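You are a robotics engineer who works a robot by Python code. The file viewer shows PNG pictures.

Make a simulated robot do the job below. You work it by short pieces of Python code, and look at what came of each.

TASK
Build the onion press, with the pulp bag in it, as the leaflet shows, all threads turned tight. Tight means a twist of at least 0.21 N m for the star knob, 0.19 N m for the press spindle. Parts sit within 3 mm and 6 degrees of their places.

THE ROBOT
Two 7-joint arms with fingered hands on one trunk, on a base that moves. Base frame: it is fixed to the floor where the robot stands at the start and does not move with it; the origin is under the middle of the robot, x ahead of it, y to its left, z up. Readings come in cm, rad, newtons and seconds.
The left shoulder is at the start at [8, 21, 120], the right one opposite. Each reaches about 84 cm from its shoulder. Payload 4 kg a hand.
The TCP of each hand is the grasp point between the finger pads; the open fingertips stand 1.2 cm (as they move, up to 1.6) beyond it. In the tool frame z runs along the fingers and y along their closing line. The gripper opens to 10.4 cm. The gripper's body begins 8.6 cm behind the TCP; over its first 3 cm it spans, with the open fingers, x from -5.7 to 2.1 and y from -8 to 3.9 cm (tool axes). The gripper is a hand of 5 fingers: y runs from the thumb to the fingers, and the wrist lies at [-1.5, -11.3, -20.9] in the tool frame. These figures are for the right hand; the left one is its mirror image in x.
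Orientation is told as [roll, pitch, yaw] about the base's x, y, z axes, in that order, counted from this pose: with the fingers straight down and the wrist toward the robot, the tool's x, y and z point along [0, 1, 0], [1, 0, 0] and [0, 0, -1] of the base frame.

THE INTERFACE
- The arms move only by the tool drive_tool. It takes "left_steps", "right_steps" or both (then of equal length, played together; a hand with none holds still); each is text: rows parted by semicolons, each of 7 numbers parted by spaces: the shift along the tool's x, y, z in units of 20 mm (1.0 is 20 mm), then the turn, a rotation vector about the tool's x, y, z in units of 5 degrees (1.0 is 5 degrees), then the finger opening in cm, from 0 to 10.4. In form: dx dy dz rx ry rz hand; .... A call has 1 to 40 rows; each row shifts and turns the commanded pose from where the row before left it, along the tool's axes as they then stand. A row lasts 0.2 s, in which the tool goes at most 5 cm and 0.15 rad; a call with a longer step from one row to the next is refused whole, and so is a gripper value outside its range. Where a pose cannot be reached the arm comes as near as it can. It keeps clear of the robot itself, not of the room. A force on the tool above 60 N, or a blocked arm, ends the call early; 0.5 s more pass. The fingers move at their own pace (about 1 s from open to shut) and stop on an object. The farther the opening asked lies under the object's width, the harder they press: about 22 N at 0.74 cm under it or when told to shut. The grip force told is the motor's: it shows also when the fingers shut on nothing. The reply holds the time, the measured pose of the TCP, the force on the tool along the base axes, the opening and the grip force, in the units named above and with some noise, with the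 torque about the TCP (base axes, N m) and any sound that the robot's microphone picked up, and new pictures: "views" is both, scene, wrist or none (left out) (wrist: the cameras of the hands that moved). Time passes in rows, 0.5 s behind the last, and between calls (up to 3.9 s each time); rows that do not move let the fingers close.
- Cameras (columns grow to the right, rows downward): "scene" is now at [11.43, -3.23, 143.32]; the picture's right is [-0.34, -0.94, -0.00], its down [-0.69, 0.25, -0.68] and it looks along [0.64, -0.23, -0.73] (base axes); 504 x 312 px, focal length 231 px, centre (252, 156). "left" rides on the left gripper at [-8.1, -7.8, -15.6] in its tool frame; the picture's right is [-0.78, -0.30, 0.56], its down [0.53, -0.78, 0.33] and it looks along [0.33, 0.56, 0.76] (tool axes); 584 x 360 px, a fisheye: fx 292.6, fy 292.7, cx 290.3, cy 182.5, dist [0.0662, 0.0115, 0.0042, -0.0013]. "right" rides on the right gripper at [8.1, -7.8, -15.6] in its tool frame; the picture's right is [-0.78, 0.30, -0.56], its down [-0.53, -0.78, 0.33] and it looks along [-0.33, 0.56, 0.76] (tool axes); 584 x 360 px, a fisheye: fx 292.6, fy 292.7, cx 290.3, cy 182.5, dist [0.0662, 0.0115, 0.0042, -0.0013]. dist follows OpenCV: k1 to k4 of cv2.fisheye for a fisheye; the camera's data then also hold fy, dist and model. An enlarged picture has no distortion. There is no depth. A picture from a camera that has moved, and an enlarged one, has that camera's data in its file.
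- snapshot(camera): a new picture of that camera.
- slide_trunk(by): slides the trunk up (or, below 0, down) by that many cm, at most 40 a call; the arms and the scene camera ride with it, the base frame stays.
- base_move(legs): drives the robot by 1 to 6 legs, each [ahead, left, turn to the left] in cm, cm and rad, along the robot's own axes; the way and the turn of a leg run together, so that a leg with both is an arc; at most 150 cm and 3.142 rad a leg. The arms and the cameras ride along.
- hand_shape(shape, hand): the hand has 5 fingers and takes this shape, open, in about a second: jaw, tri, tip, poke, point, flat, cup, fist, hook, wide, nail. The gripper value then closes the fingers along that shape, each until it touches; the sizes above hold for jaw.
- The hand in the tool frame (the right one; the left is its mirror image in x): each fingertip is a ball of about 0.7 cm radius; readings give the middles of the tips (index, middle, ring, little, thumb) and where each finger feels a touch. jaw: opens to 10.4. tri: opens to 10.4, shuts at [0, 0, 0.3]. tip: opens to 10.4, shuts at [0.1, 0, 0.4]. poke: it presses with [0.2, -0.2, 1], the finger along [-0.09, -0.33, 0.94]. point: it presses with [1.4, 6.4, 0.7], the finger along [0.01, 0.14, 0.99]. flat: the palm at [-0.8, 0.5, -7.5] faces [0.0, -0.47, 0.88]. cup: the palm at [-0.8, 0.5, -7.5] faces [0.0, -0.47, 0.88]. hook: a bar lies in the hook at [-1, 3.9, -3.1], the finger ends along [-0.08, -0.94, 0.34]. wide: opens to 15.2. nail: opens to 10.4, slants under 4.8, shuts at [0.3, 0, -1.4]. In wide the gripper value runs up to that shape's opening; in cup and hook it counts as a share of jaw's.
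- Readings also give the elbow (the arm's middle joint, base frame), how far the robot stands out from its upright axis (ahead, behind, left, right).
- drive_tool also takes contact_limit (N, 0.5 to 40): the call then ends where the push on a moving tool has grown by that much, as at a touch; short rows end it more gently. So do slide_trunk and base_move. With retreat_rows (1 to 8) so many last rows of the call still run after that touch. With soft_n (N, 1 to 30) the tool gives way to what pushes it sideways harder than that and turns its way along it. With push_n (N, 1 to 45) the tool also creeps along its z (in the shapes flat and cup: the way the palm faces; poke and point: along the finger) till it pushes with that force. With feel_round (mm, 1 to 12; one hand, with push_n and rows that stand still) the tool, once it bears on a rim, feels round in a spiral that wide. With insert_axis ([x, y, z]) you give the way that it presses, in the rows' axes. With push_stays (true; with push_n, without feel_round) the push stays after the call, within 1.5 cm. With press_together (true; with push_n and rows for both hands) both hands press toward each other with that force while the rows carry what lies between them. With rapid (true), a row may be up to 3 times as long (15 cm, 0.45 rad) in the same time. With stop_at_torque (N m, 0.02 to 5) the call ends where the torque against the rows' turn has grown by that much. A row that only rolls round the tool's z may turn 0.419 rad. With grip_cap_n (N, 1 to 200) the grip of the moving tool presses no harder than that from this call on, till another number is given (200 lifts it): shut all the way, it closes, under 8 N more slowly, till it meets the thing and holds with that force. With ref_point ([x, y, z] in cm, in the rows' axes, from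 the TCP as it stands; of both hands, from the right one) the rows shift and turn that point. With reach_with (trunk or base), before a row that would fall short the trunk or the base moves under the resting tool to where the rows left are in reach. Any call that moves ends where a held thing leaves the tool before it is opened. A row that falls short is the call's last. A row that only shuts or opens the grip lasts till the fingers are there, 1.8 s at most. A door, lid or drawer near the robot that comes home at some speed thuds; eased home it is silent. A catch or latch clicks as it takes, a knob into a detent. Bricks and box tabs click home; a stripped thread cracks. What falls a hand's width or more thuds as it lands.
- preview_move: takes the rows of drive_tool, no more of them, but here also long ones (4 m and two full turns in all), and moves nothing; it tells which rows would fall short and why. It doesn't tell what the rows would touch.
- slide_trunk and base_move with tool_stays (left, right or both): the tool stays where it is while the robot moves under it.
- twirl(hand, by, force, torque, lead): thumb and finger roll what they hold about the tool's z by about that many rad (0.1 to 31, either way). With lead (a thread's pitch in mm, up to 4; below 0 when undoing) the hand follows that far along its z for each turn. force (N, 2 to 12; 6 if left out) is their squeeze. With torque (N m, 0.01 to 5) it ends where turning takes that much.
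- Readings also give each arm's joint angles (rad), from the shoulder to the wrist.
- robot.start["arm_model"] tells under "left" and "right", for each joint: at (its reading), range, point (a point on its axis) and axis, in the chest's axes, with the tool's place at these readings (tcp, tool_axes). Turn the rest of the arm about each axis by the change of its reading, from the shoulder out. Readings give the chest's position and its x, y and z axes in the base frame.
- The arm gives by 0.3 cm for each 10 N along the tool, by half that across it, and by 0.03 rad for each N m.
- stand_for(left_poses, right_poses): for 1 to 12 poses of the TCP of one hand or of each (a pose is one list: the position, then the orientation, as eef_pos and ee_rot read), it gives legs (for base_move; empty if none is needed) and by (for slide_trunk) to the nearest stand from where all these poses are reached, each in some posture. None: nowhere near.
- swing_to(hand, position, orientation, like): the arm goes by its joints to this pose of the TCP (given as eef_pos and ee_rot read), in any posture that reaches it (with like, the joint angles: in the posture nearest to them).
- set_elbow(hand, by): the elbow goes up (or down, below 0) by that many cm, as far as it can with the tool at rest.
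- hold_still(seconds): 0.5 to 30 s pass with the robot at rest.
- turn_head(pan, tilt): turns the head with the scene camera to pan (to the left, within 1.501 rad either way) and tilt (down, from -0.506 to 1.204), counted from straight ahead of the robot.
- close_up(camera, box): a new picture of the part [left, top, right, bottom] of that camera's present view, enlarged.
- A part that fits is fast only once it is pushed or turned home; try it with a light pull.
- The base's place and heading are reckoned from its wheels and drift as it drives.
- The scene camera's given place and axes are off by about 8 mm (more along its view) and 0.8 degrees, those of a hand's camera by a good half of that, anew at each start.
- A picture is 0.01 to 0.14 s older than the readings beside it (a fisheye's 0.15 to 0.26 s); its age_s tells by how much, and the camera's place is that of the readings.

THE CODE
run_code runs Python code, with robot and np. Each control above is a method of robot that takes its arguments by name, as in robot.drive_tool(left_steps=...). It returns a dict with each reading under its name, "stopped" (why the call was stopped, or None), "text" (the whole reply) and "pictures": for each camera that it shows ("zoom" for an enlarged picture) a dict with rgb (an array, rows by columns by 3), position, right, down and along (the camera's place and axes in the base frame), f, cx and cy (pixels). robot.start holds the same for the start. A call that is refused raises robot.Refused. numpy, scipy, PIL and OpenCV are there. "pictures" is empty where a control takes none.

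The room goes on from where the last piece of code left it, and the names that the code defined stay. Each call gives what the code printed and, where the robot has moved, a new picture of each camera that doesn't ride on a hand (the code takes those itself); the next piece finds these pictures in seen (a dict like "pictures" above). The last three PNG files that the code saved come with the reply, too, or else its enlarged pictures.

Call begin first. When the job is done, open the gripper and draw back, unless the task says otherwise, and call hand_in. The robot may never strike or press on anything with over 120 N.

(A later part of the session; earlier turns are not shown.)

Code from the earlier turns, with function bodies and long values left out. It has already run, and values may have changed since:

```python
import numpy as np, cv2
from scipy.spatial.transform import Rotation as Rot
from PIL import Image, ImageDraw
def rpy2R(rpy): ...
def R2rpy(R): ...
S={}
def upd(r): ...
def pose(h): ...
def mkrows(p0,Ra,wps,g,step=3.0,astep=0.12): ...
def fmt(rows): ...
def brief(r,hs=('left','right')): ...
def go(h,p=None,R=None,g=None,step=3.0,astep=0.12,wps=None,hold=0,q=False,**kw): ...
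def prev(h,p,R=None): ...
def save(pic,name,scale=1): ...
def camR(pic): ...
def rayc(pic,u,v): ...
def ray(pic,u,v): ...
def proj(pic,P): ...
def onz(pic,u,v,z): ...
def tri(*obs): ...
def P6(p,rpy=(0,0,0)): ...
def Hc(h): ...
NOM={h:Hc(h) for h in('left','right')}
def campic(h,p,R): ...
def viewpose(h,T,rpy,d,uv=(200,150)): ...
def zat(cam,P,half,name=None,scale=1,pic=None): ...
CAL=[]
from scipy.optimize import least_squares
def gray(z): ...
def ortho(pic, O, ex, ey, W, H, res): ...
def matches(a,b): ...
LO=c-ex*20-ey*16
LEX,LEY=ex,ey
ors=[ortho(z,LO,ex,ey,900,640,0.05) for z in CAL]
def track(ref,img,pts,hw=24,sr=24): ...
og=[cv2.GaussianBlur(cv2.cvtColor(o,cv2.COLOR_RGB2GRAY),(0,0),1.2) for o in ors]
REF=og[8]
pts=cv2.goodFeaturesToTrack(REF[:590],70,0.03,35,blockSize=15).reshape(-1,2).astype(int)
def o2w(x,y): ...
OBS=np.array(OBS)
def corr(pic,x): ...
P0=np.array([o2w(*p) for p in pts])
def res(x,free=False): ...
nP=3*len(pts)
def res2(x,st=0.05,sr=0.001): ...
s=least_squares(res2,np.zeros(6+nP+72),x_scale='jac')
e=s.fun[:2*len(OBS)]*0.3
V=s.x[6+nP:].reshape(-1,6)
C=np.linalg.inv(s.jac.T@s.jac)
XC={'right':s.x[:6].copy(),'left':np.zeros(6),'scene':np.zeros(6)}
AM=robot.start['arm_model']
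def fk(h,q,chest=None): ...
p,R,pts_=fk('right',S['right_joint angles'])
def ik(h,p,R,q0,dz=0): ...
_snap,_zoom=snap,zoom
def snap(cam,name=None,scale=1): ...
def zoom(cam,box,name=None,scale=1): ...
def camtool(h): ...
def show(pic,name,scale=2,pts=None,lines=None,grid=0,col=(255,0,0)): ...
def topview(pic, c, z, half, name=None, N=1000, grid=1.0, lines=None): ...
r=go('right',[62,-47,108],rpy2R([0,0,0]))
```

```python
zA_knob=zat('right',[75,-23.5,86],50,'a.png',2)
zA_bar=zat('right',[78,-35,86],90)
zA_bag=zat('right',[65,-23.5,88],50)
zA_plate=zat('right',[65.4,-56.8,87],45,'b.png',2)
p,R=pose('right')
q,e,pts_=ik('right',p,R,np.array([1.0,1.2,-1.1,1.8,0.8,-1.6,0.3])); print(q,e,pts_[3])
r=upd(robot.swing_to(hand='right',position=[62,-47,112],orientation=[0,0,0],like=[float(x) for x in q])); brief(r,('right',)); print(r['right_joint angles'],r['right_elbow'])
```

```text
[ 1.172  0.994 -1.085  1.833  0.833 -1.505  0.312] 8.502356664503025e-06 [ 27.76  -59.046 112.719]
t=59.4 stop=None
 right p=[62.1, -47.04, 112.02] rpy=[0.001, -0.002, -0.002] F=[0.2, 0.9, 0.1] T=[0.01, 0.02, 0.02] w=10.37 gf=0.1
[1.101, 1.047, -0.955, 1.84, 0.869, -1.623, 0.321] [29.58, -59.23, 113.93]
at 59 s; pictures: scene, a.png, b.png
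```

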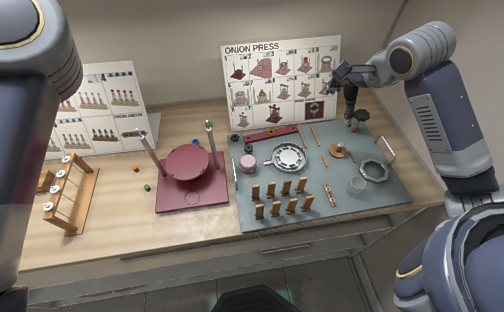

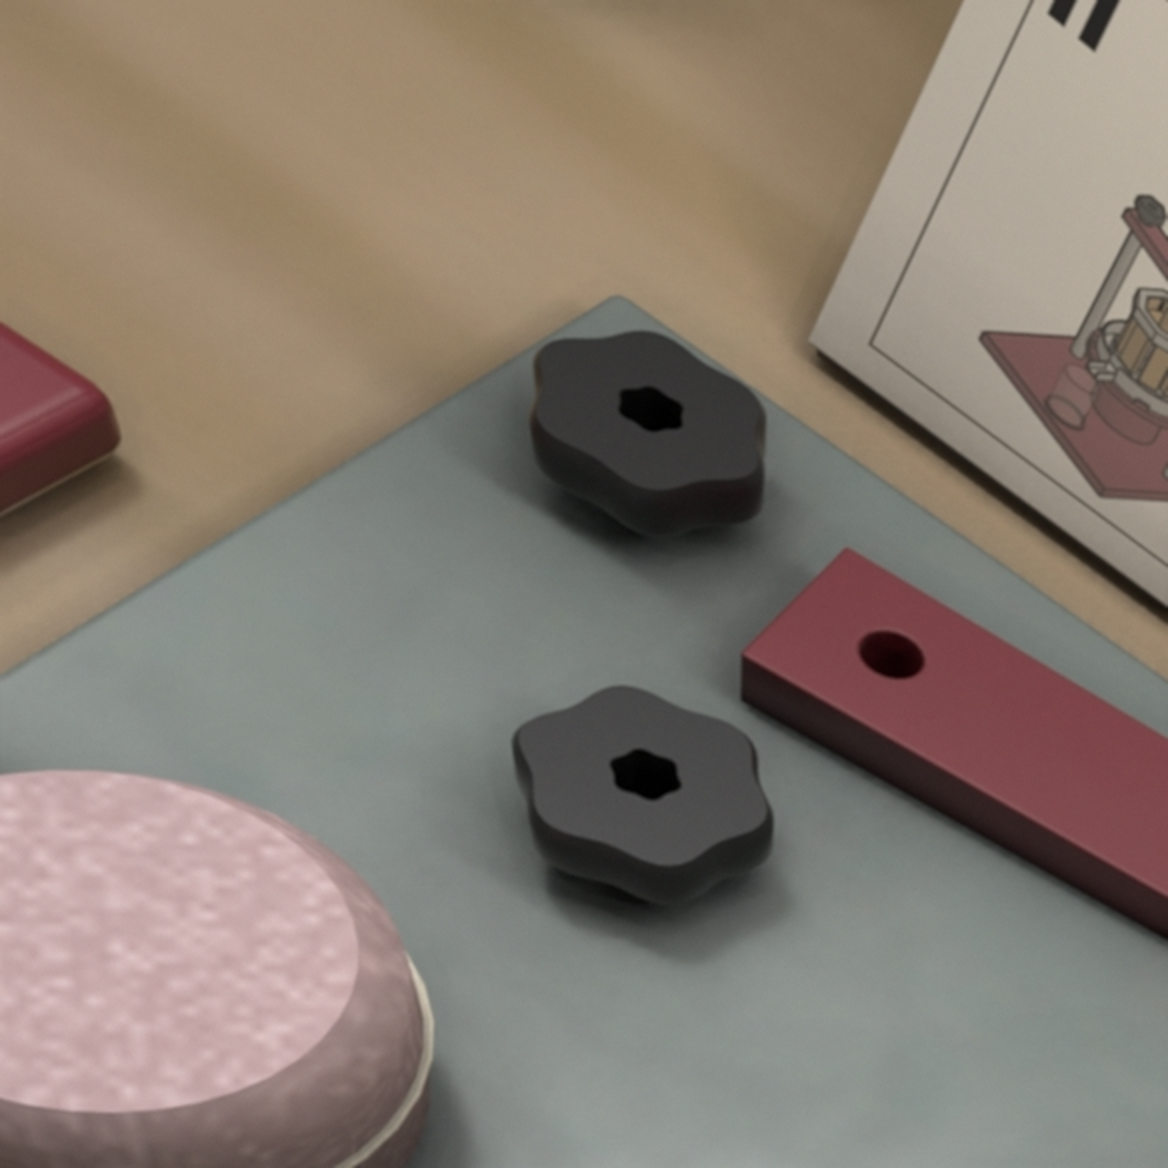

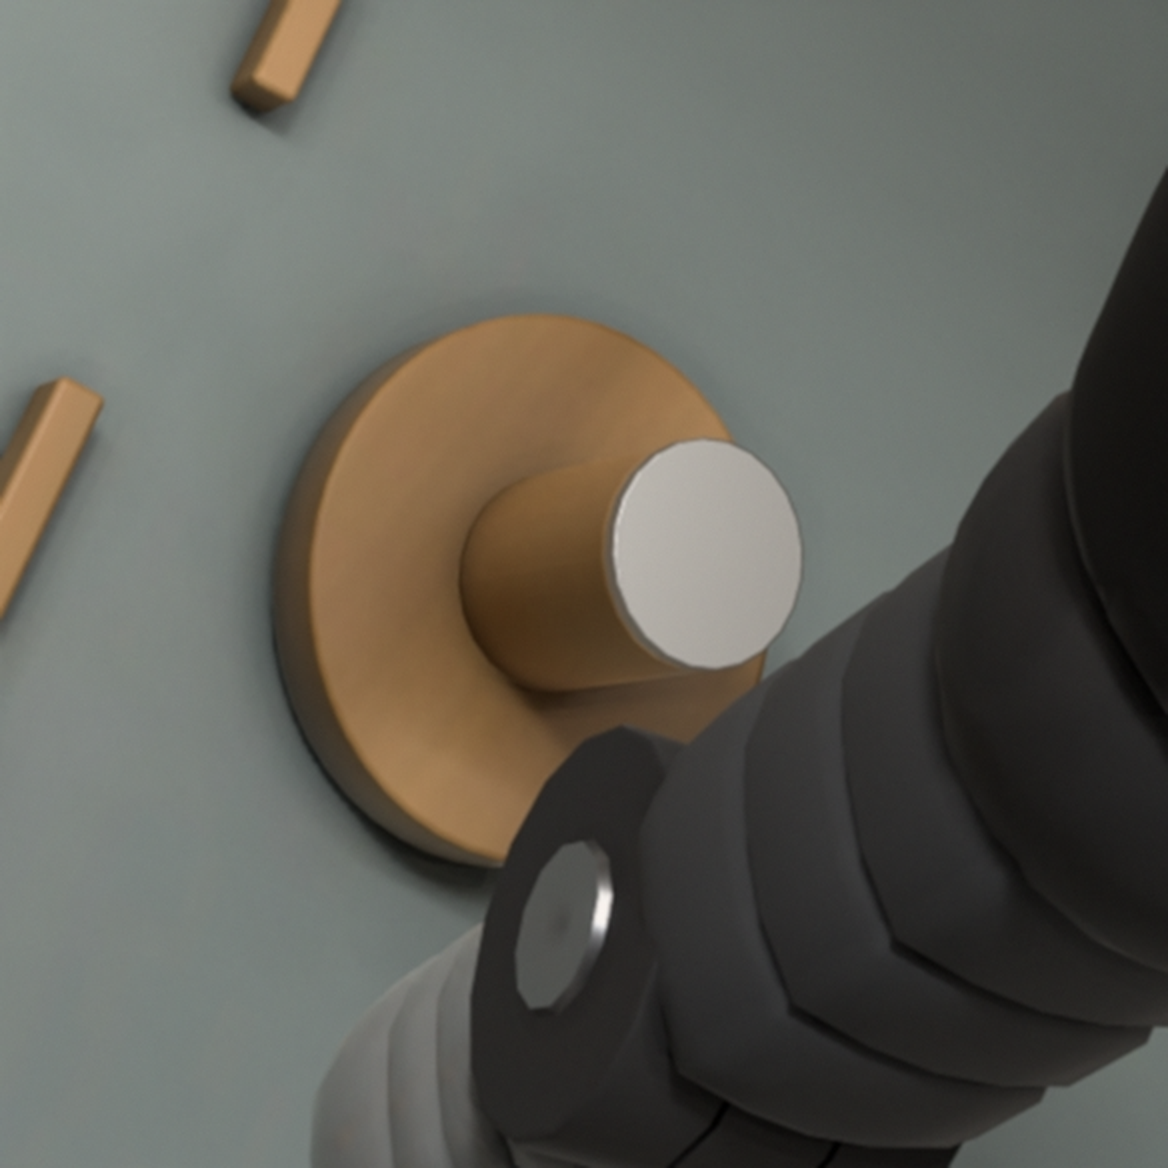

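```python
def settle(t=0.5): return upd(robot.hold_still(seconds=t))
r=go('right',[47,-63,103],rpy2R([0,0,0])); print(r['right_joint angles'],r['right_elbow']); settle()
pB=snap('right')
zB_glass=zat('right',[50.2,-55.7,88],50,'a.png',1.5)
zB_hoop=zat('right',[54.6,-64.8,86],60,'b.png',1.5)
zB_wash=zat('right',[49.9,-47.2,86],55)
zB_plate=zat('right',[65.4,-56.8,87],40)
zB_spin=zat('right',[73.7,-67.2,89],40,'c.png',1.5)
zB_pan=zat('right',[65.5,-38,86.5],60)
```

```text
t=61.4 stop=None
 right p=[47.0, -63.08, 103.05] rpy=[0.003, -0.003, -0.002] F=[-0.2, 0.2, -0.5] T=[0.01, -0.03, 0.01] w=10.37 gf=0.0
[1.709, 0.621, -0.827, 1.843, 0.927, -1.653, -0.487] [16.0, -51.42, 104.89]
at 62 s; pictures: scene, a.png, b.png, c.png
```

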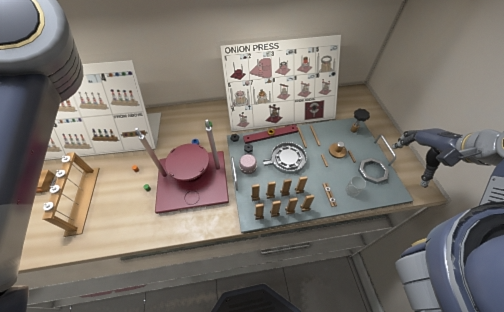

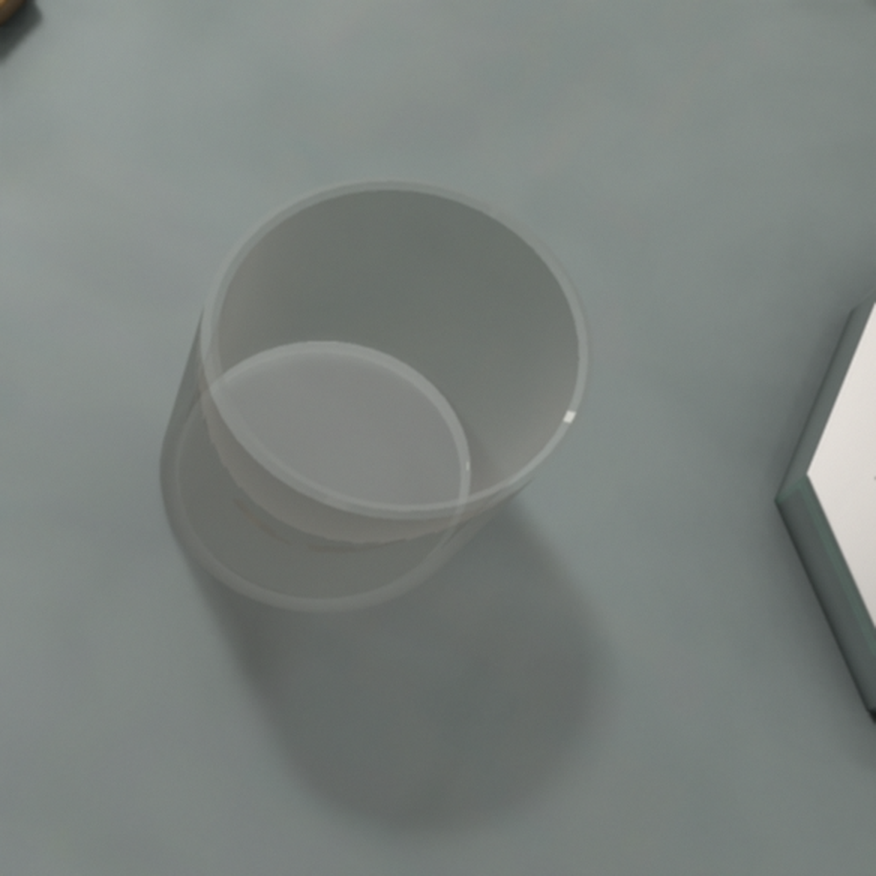

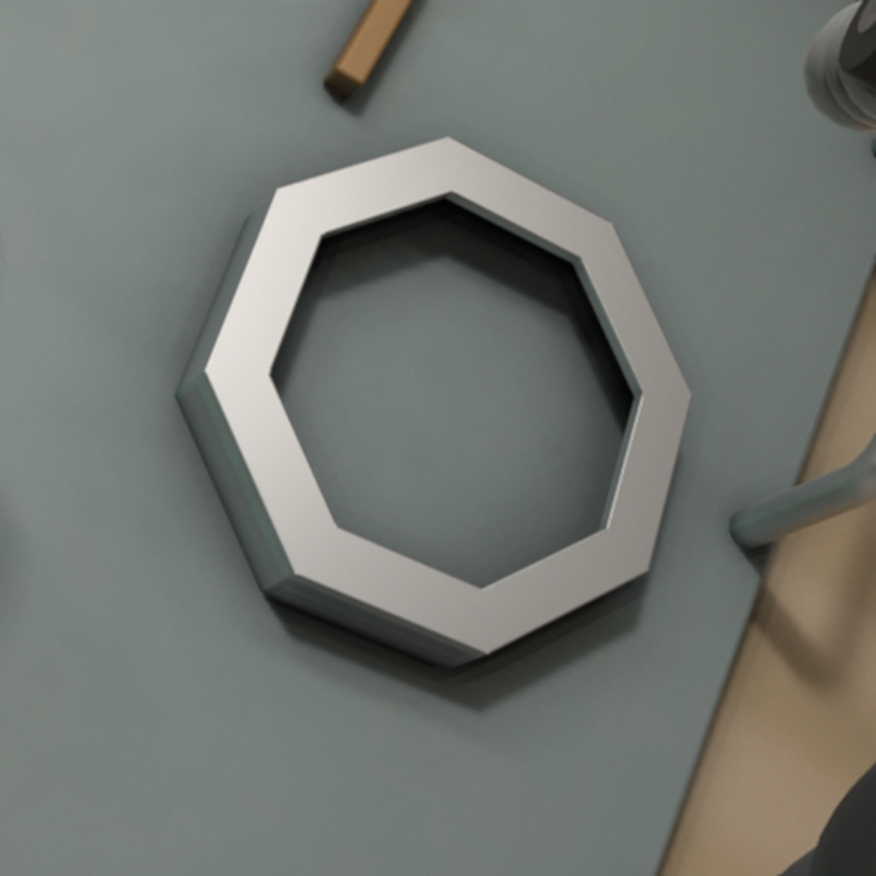

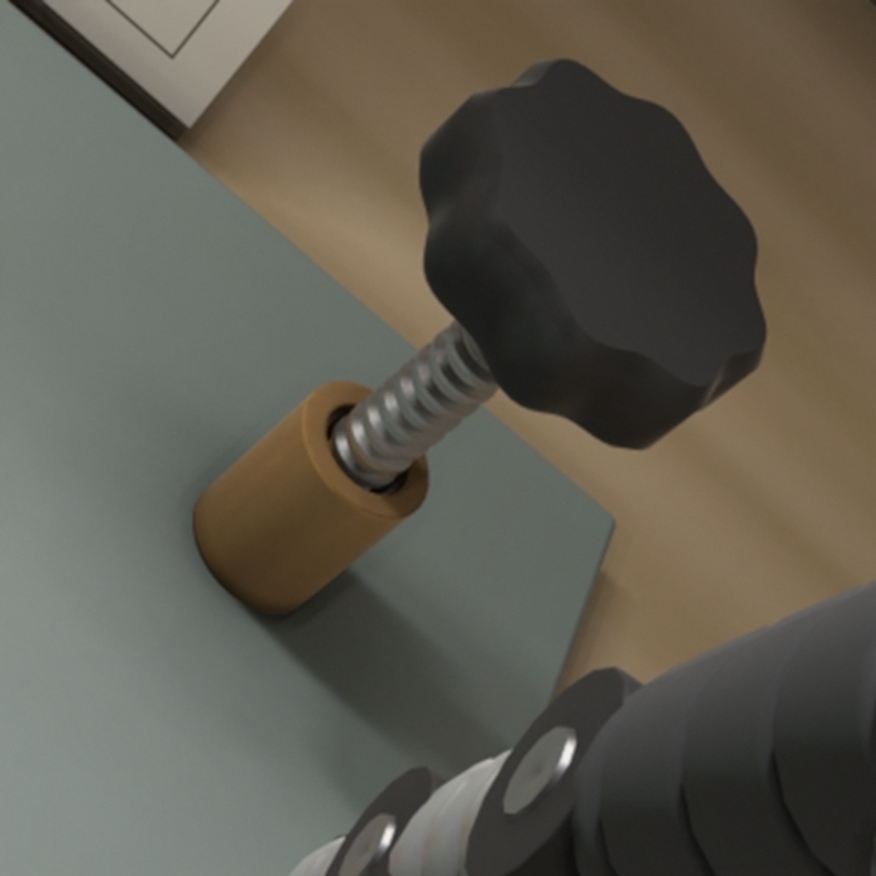

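```python
r=go('right',[48,-44,104],rpy2R([0,0,-0.3])); print(r['right_joint angles'],r['right_elbow']); settle()
pC=snap('right','a.png',1.5)
zC_glass=zat('right',[50.2,-55.7,88],45,'b.png',1.5)
zC_wash=zat('right',[49.9,-47.2,86],50,'c.png',1.5)
zC_pan=zat('right',[65.5,-38,86.5],70)
zC_plate=zat('right',[65.4,-56.8,87],35)
zC_hoop=zat('right',[54.6,-64.8,86],45)
zC_spin=zat('right',[73.7,-67.2,89],35)
zC_bar=zat('right',[78,-35,86],75)
zC_knob=zat('right',[75,-23.5,86],40)
zC_bag=zat('right',[65,-23.5,88],45)
zC_st=zat('right',[52,-33,89],95)
```

```text
t=64.3 stop=None
 right p=[47.89, -43.76, 103.94] rpy=[0.001, -0.003, -0.297] F=[-0.5, -0.3, 0.1] T=[-0.02, 0.03, 0.01] w=10.37 gf=0.0
[1.419, 0.215, -1.136, 2.393, 0.155, -1.822, 0.162] [18.92, -41.31, 100.23]
at 65 s; pictures: scene, a.png, b.png, c.png
```

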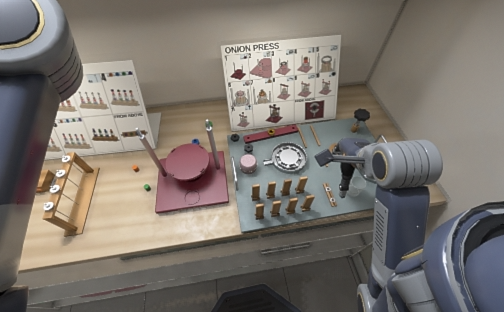

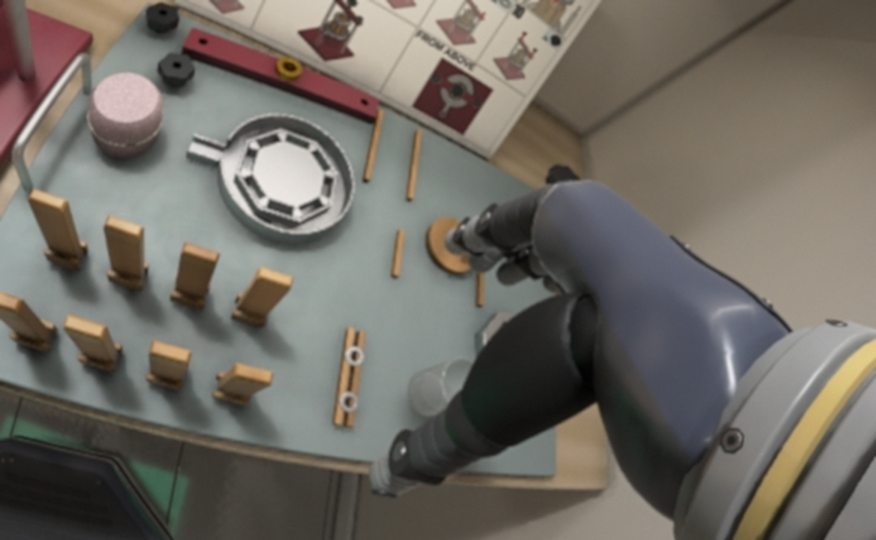

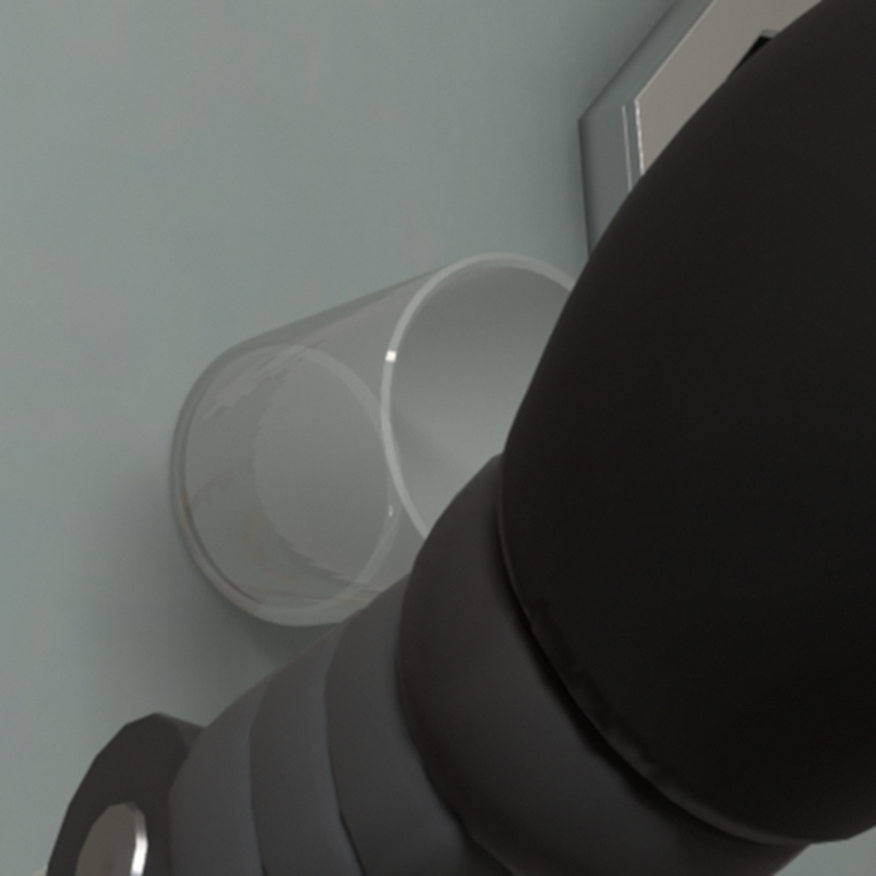

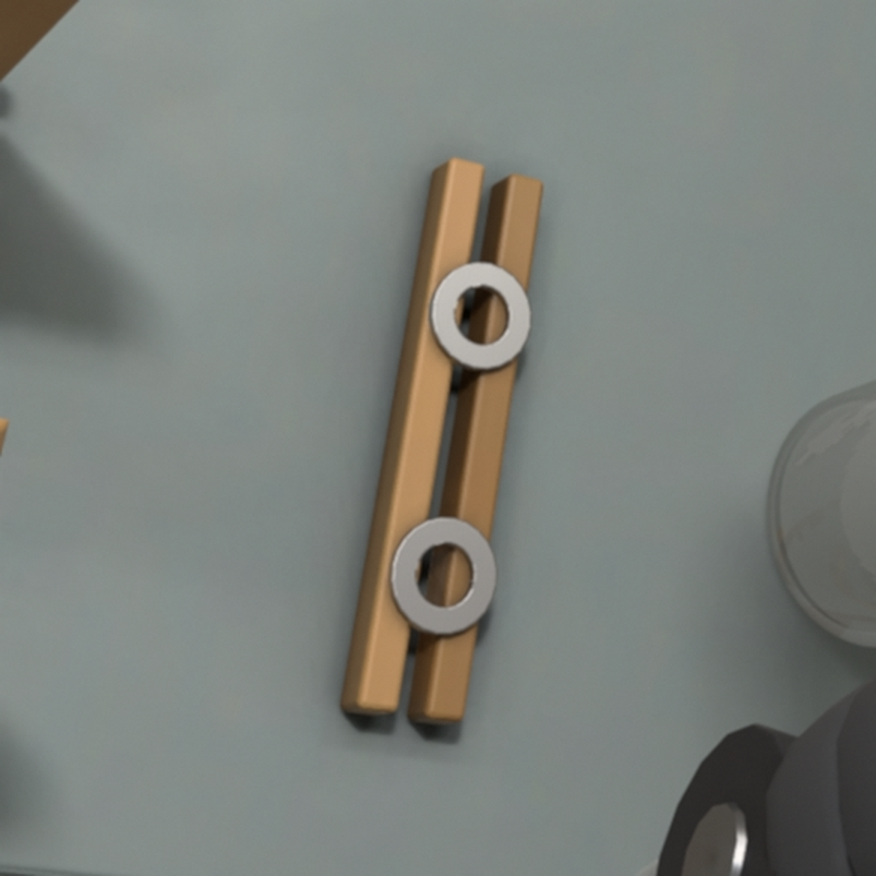

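```python
r=go('right',wps=[([50,-35,112],rpy2R([0,0,0.2])),([54,-22,113],rpy2R([0,0,0.8]))]); print(r['right_joint angles'],r['right_elbow']); settle()
pD=snap('right','a.png',1.5)
zD_ring=zat('right',[57,-4.3,86.5],40)
zD_plat=zat('right',[67.5,-4.3,93],70,'b.png',2)
zD_pR=zat('right',[68,-14,107],30,'c.png',1)
zD_pL=zat('right',[68.5,5.5,107],25)
zD_all=zat('right',[65,-4.3,95],130)
zD_st=zat('right',[52,-30,89],90)
zD_bag=zat('right',[65,-23.5,88],45)
zD_knob=zat('right',[75,-23.5,86],40)
```

```text
t=67.4 stop=None
 right p=[54.04, -22.02, 112.8] rpy=[0.003, 0.006, 0.799] F=[0.0, -0.5, -0.5] T=[0.01, 0.0, -0.03] w=10.37 gf=0.1
[0.674, 1.114, -1.051, 2.04, 1.117, -1.602, 0.286] [39.39, -53.73, 115.44]
at 68 s; pictures: scene, a.png, b.png, c.png
```

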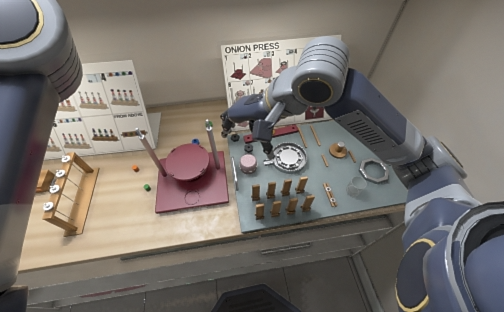

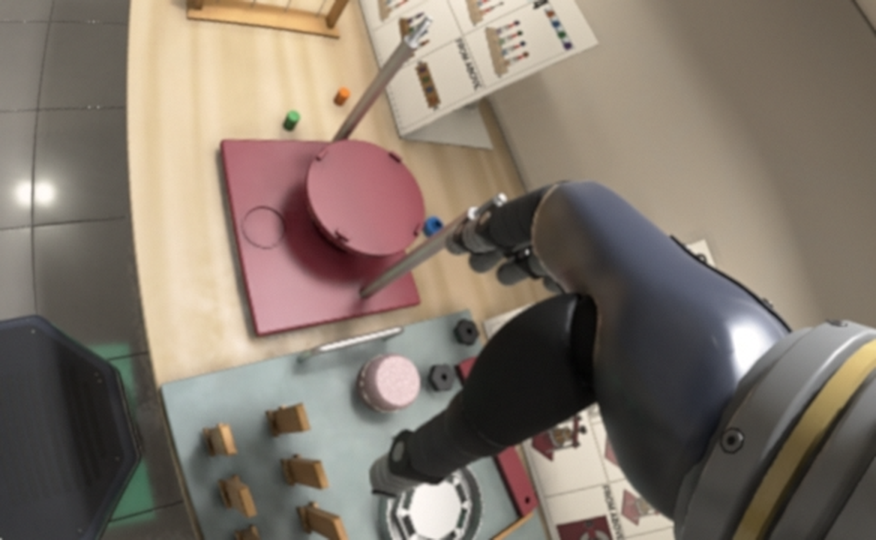

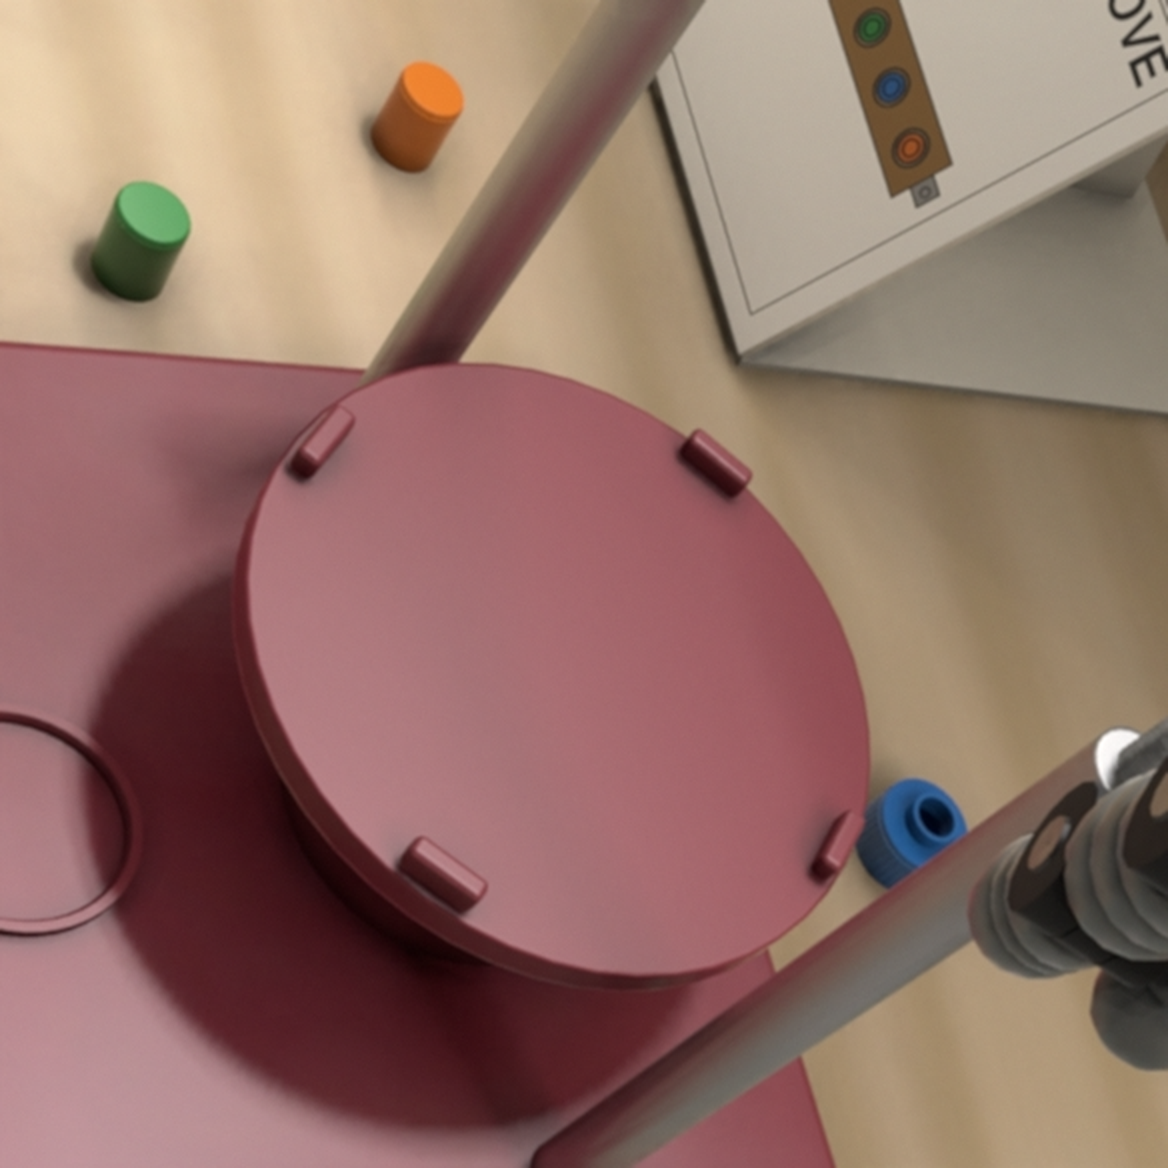

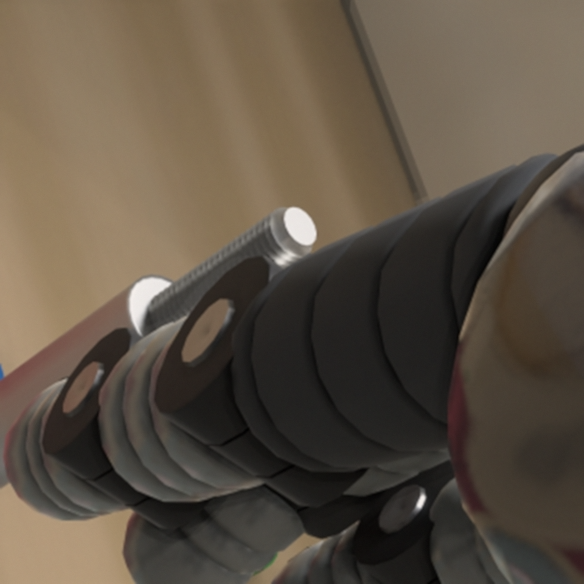

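```python
r=go('right',wps=[([52,-8,114],rpy2R([0,-0.1,0.25]))]); print(r['right_joint angles'],r['right_elbow']); settle()
pE=snap('right','a.png',1.5)
zE_ring=zat('right',[57,-4.3,86.5],40)
zE_plat=zat('right',[67.5,-4.3,93],70,'b.png',2)
zE_pR=zat('right',[68,-14,107],30)
zE_pL=zat('right',[68.5,5.5,107],30)
zE_all=zat('right',[65,-4.3,95],130)
def cat(pics,name,scale=1,cols=None):
    ims=[p if isinstance(p,Image.Image) else show(p,None,scale) for p in pics]; cols=cols or len(ims)
    w=max(i.width for i in ims);h=max(i.height for i in ims); rows=(len(ims)+cols-1)//cols
    o=Image.new('RGB',(w*cols,h*rows))
    for k,i in enumerate(ims): o.paste(i,((k%cols)*w,(k//cols)*h))
    o.save(name)
cat([zD_pL,zE_pL,zD_ring,zE_ring],'c.png',1,2)
```

```text
t=69.4 stop=None
 right p=[52.0, -8.07, 114.02] rpy=[-0.001, -0.096, 0.256] F=[0.5, 0.2, -0.2] T=[-0.01, 0.01, 0.03] w=10.37 gf=0.0
[0.033, 1.325, -1.22, 1.951, 0.663, -1.887, 1.3] [48.57, -38.56, 121.43]
at 70 s; pictures: scene, a.png, b.png, c.png
```

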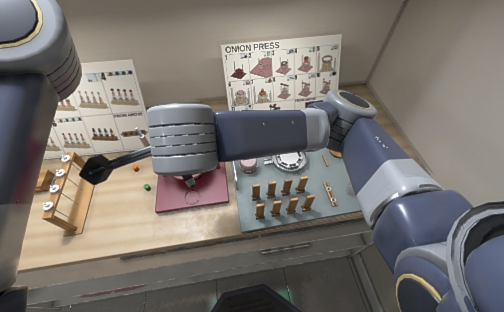

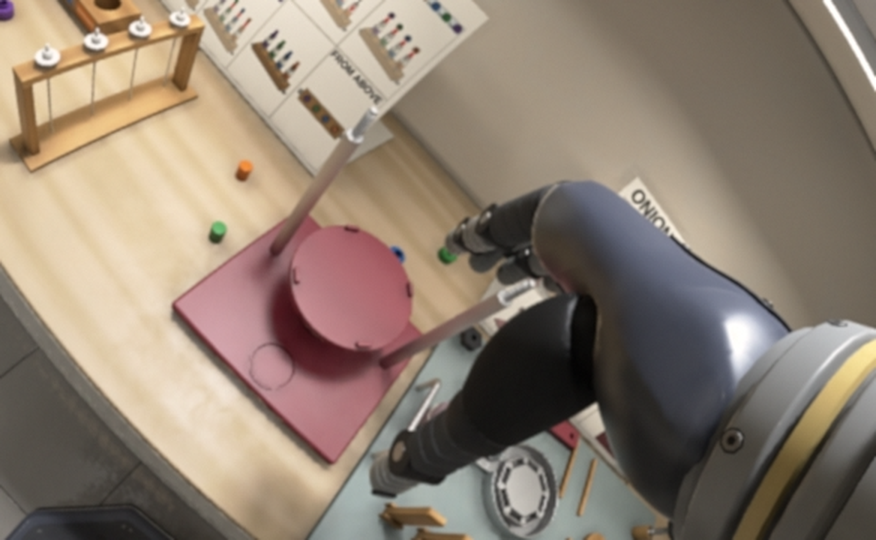

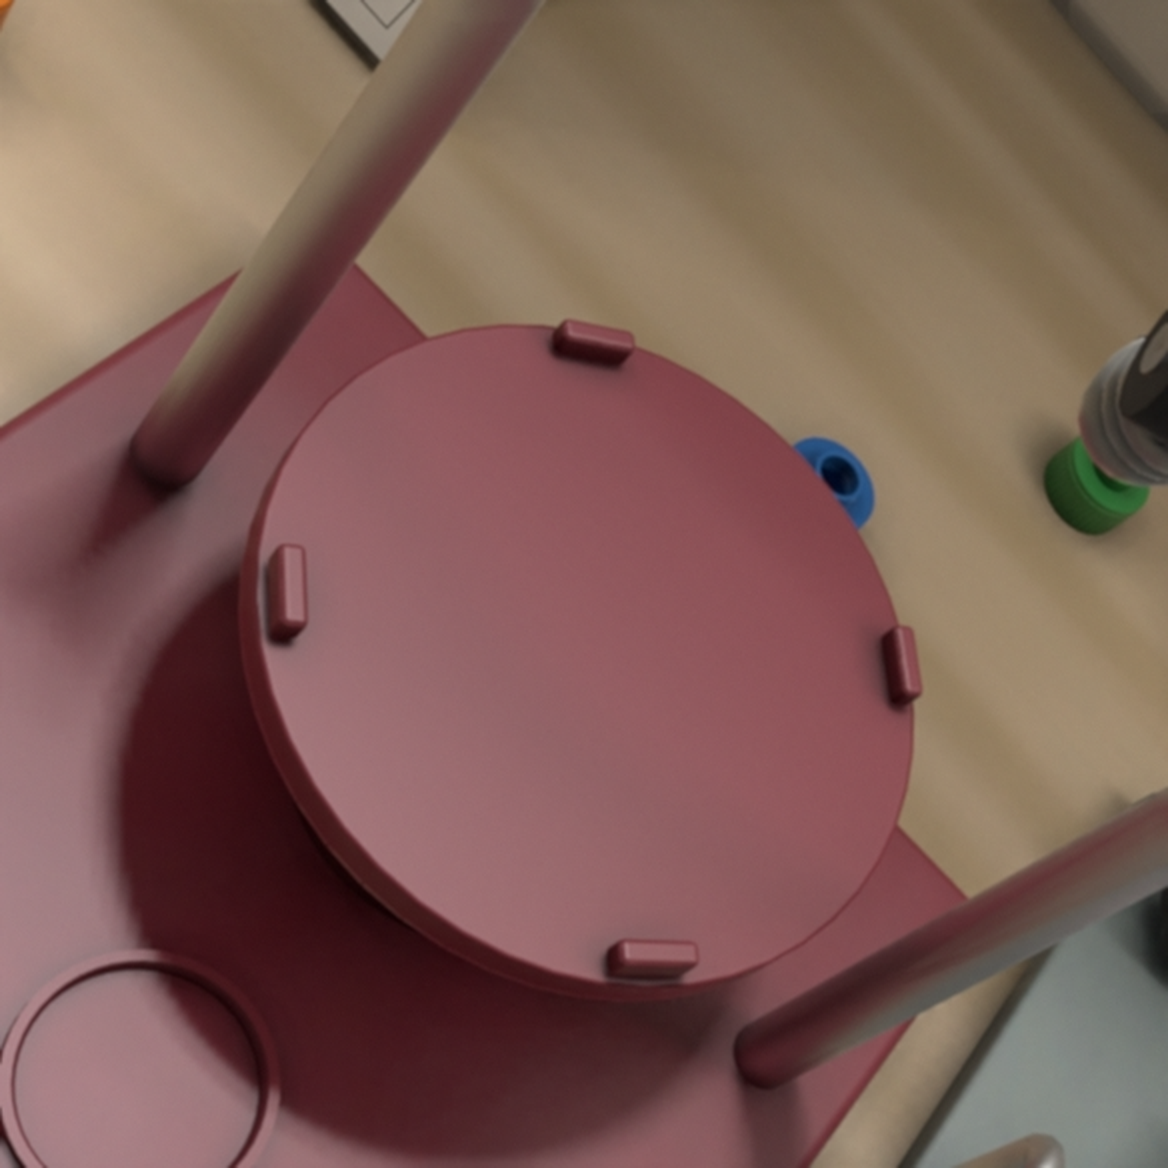

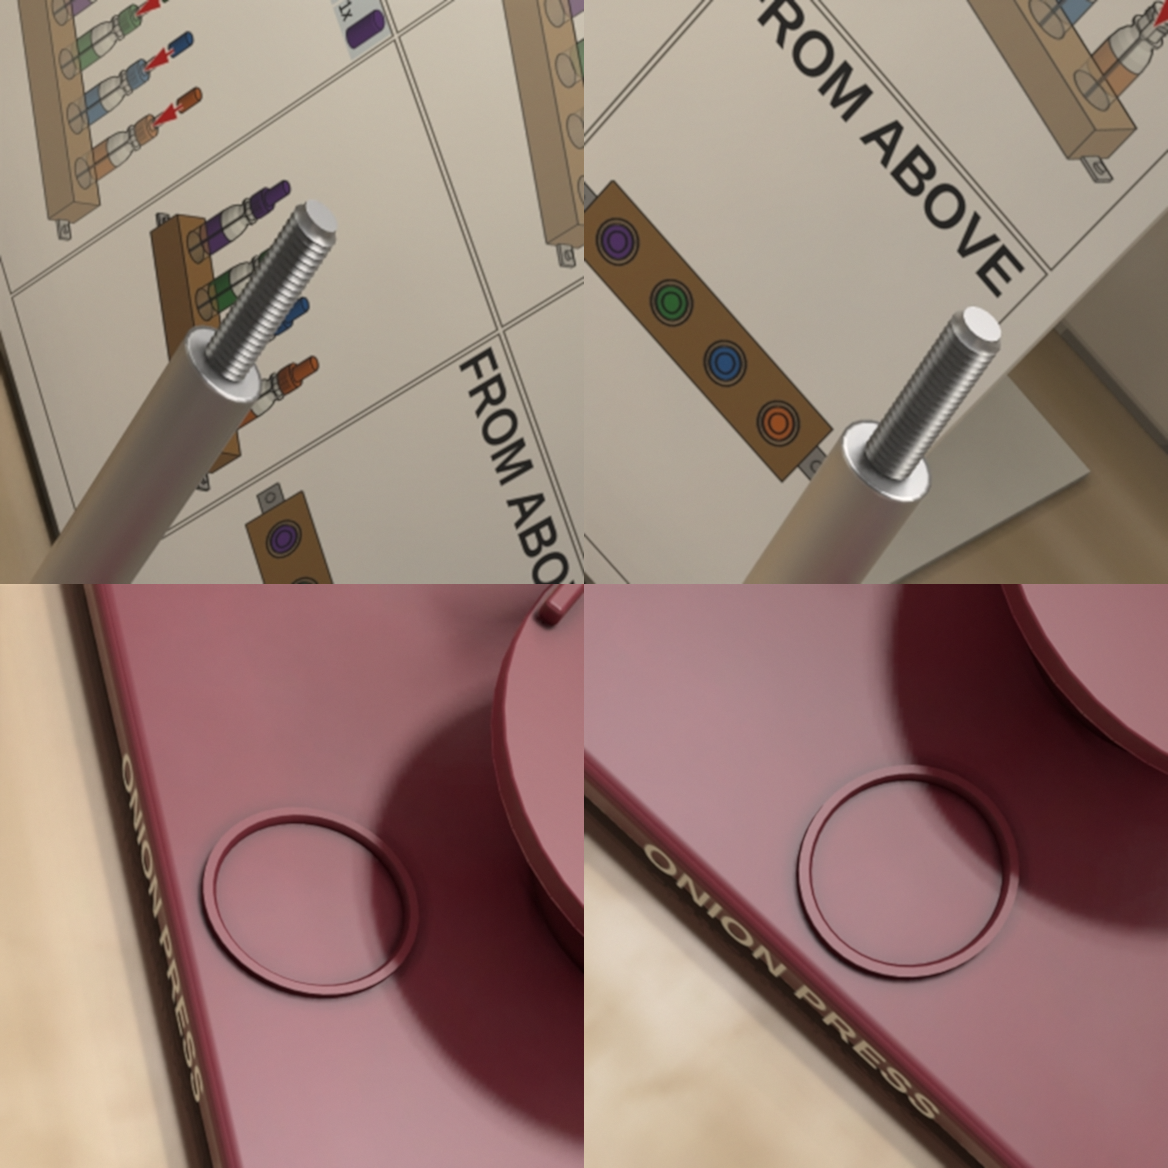

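```python
def T(*o,s=1):
    P,e=tri(*[(p,u/s,v/s) for p,u,v in o]); return np.r_[P,e.max()]
print('postL top',T((zD_pL,319,216),(zE_pL,982-584,323)))
print('postL shoulder',T((zD_pL,224,364),(zE_pL,886-584,461)))
L={}
L['FL']=T((zD_plat,324,436),(zE_plat,290,587),s=2)
L['BL']=T((zD_plat,721,457),(zE_plat,598,333),s=2)
L['BR']=T((zD_plat,843,843),(zE_plat,907,661),s=2)
L['FR']=T((zD_plat,448,867),(zE_plat,656,951),s=2)
print(L, np.mean(list(L.values()),0))
def fitcirc(obs,x0,fix=None):
    # obs: list of (pic,[(u,v)..],scale); horizontal circle x,y,z,r
    def f(x):
        o=[]
        for pic,uv,s in obs:
            for u,v in uv:
                P=onz(pic,u/s,v/s,x[2]); o.append(np.hypot(P[0]-x[0],P[1]-x[1])-x[3])
        if fix: o+= [(x[k]-v)*100 for k,v in fix.items()]
        return o
    s=least_squares(f,x0); return np.r_[s.x,np.abs(s.fun).max()]
print('ring',fitcirc([(zD_ring,[(204,888-584),(292,808-584),(419,912-584),(328,993-584)],1),(zE_ring,[(800-584,868-584),(905-584,764-584),(1019-584,872-584),(908-584,976-584)],1)],[57,-4,86.5,2.3]))
print('plat',fitcirc([(zD_plat,[(248,570),(470,364),(870,750),(640,974),(300,768),(800,585)],2),(zE_plat,[(257,580),(520,324),(914,730),(745,968),(340,852),(760,410)],2)],[67,-4,93,6.5]))
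cat([zD_pR,zE_pR,zD_all,zE_all],'a.png',1.2,2)
```

```text
postL top [ 66.886   3.787 109.181   0.057]
postL shoulder [ 66.921   3.788 106.152   0.029]
{'FL': array([62.248, -0.377, 93.455,  0.041]), 'BL': array([71.359, -0.673, 93.412,  0.047]), 'BR': array([71.021, -9.734, 93.364,  0.04 ]), 'FR': array([61.956, -9.318, 93.478,  0.043])} [66.646 -5.026 93.427  0.043]
ring [56.993 -4.691 86.718  2.449  0.05 ]
plat [66.6   -5.045 92.78   6.809  0.484]
at 70 s; pictures: a.png
```

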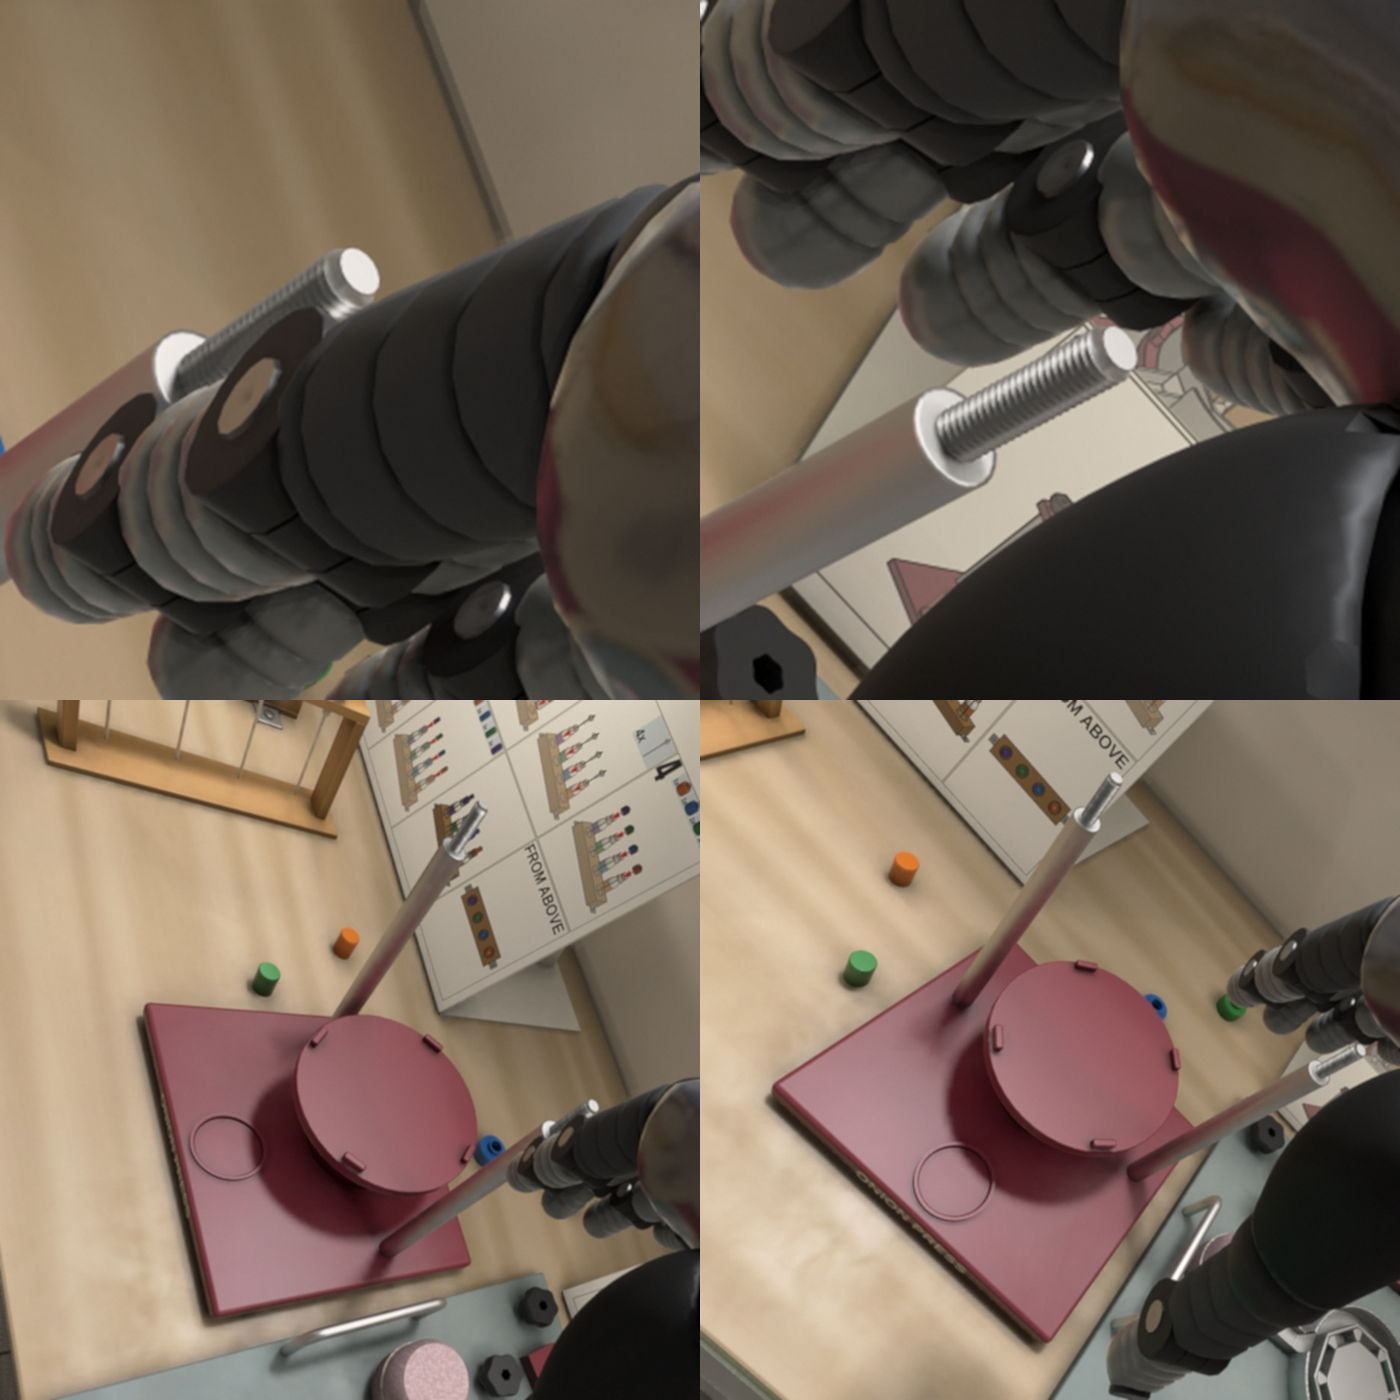

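```python
from scipy.ndimage import map_coordinates
def circ(x,y,z,r,a0=0,a1=2*np.pi,n=72):
    a=np.linspace(a0,a1,n+1); return np.c_[x+r*np.cos(a),y+r*np.sin(a),np.full(n+1,z)]
def seg(a,b,n=12,m=0.0):
    t=np.linspace(m,1-m,n+1)[:,None]; return np.array(a,float)*(1-t)+np.array(b,float)*t
def octv(x,y,z,ap,th):
    a=th+np.pi/8+np.arange(9)*np.pi/4; r=ap/np.cos(np.pi/8); return np.c_[x+r*np.cos(a),y+r*np.sin(a),np.full(9,z)]
def octl(x,y,z,ap,th,m=0.1,ks=range(8)):
    v=octv(x,y,z,ap,th); return [seg(v[k-1 if k else 7],v[k],10,m) for k in ks]
def efit(pics,model,x0,ws=(8,4,2.5),fix=(),sig=1.0,pol=0,minG=1.0,verbose=True,prior=None):
    # model(x,i)-> list of polylines for picture i
    x=np.array(x0,float); free=[k for k in range(len(x)) if k not in fix]
    ims=[cv2.GaussianBlur(p['rgb'].astype(np.float32),(0,0),sig) for p in pics]
    def mp(x,i):
        Ls=model(x,i); 
        if not Ls: return np.zeros((0,2)),np.zeros((0,2))
        U=[proj(pics[i],L) for L in Ls]
        return np.vstack([(u[1:]+u[:-1])/2 for u in U]),np.vstack([u[1:]-u[:-1] for u in U])
    for w in ws:
        tg=[]
        for i,p in enumerate(pics):
            m,t=mp(x,i); n=np.c_[-t[:,1],t[:,0]]; n/=np.linalg.norm(n,axis=1,keepdims=True)+1e-9
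            s=np.arange(-w-0.5,w+0.51,0.25); q=m[:,None,:]+s[None,:,None]*n[:,None,:]-0.5
            v=np.stack([map_coordinates(ims[i][...,c],[q[...,1],q[...,0]],order=1,mode='nearest') for c in range(3)],-1)
            dv=v[:,4:]-v[:,:-4]; g=np.linalg.norm(dv,axis=-1) if pol==0 else pol*dv.sum(-1)/1.732; ss=s[2:-2]
            k=(g*np.exp(-0.5*(ss/(1.5*w))**2)).argmax(1); gm=g[np.arange(len(k)),k]
            H,W=ims[i].shape[:2]
            ok=(gm>minG)&(k>0)&(k<len(ss)-1)&(m[:,0]>w+2)&(m[:,1]>w+2)&(m[:,0]<W-w-2)&(m[:,1]<H-w-2)
            tg.append((m+ss[k][:,None]*n,n,ok))
        def f(y):
            xx=x.copy(); xx[free]=y
            o=[(((mp(xx,i)[0]-t)*n).sum(1))[ok] for i,(t,n,ok) in enumerate(tg)]
            if prior: o.append(prior(xx))
            return np.concatenate(o)
        s_=least_squares(f,x[free],loss='cauchy',f_scale=max(0.6,w/5)); x[free]=s_.x
    if verbose: print('fit',x,'n',len(s_.fun),'med px %.2f'%np.median(np.abs(s_.fun)),'inl %.2f'%np.mean(np.abs(s_.fun)<1.2))
    return x
def ov(pics,model,x,name,scale=1.2,cols=None):
    cat([show(p,None,scale,lines=model(x,i),col=(0,255,0)) for i,p in enumerate(pics)],name,cols=cols)
mC=lambda x,i:[circ(*x)]
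print('postR',T((zD_pR,359,271),(zE_pR,1121-700.8,348),s=1.2))
xr=efit([zD_ring,zE_ring],mC,[56.993,-4.691,86.718,2.449],ws=(3,2))
xri=efit([zD_ring,zE_ring],mC,[56.993,-4.691,86.718,2.2],ws=(3,2))
xp=efit([zD_plat,zE_plat],mC,[66.63,-5.03,92.95,6.85],ws=(4,3,2))
ov([zD_plat,zE_plat],mC,xp,'a.png')
ov([zD_ring,zE_ring],lambda x,i:[circ(*xr),circ(*xri)],xp,'b.png')
g1=fitcirc([(zB_glass,[(201,340),(390,180),(589,355),(420,519),(250,445)],1.5),(zC_glass,[(381,400),(500,253),(420,535),(405,315),(570,277)],1.5)],[50,-55.7,91,2.1]); print(g1)
xg=efit([zB_glass,zC_glass],mC,g1[:4],ws=(3,2),minG=0.5)
g2=fitcirc([(zB_glass,[(160,468),(320,613),(215,578),(420,580)],1.5),(zC_glass,[(168,470),(290,626),(200,575),(205,368)],1.5)],[50,-55.7,85.5,2.1]); print(g2)
ov([zB_glass,zC_glass],lambda x,i:[circ(*xg),circ(*g2[:4])],xp,'c.png')
```

```text
postR [ 66.258 -13.798 109.197   0.042]
fit [57.004 -4.696 86.724  2.457] n 118 med px 0.31 inl 0.82
fit [57.002 -4.696 86.715  2.248] n 136 med px 0.28 inl 0.82
fit [66.663 -5.058 92.896  6.785] n 138 med px 0.52 inl 0.84
[ 49.362 -54.446  91.705   2.182   0.081]
fit [ 49.311 -54.44   91.724   2.186] n 93 med px 0.29 inl 0.90
[ 49.358 -54.425  86.272   2.04    0.046]
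at 70 s; pictures: a.png, b.png, c.png
```

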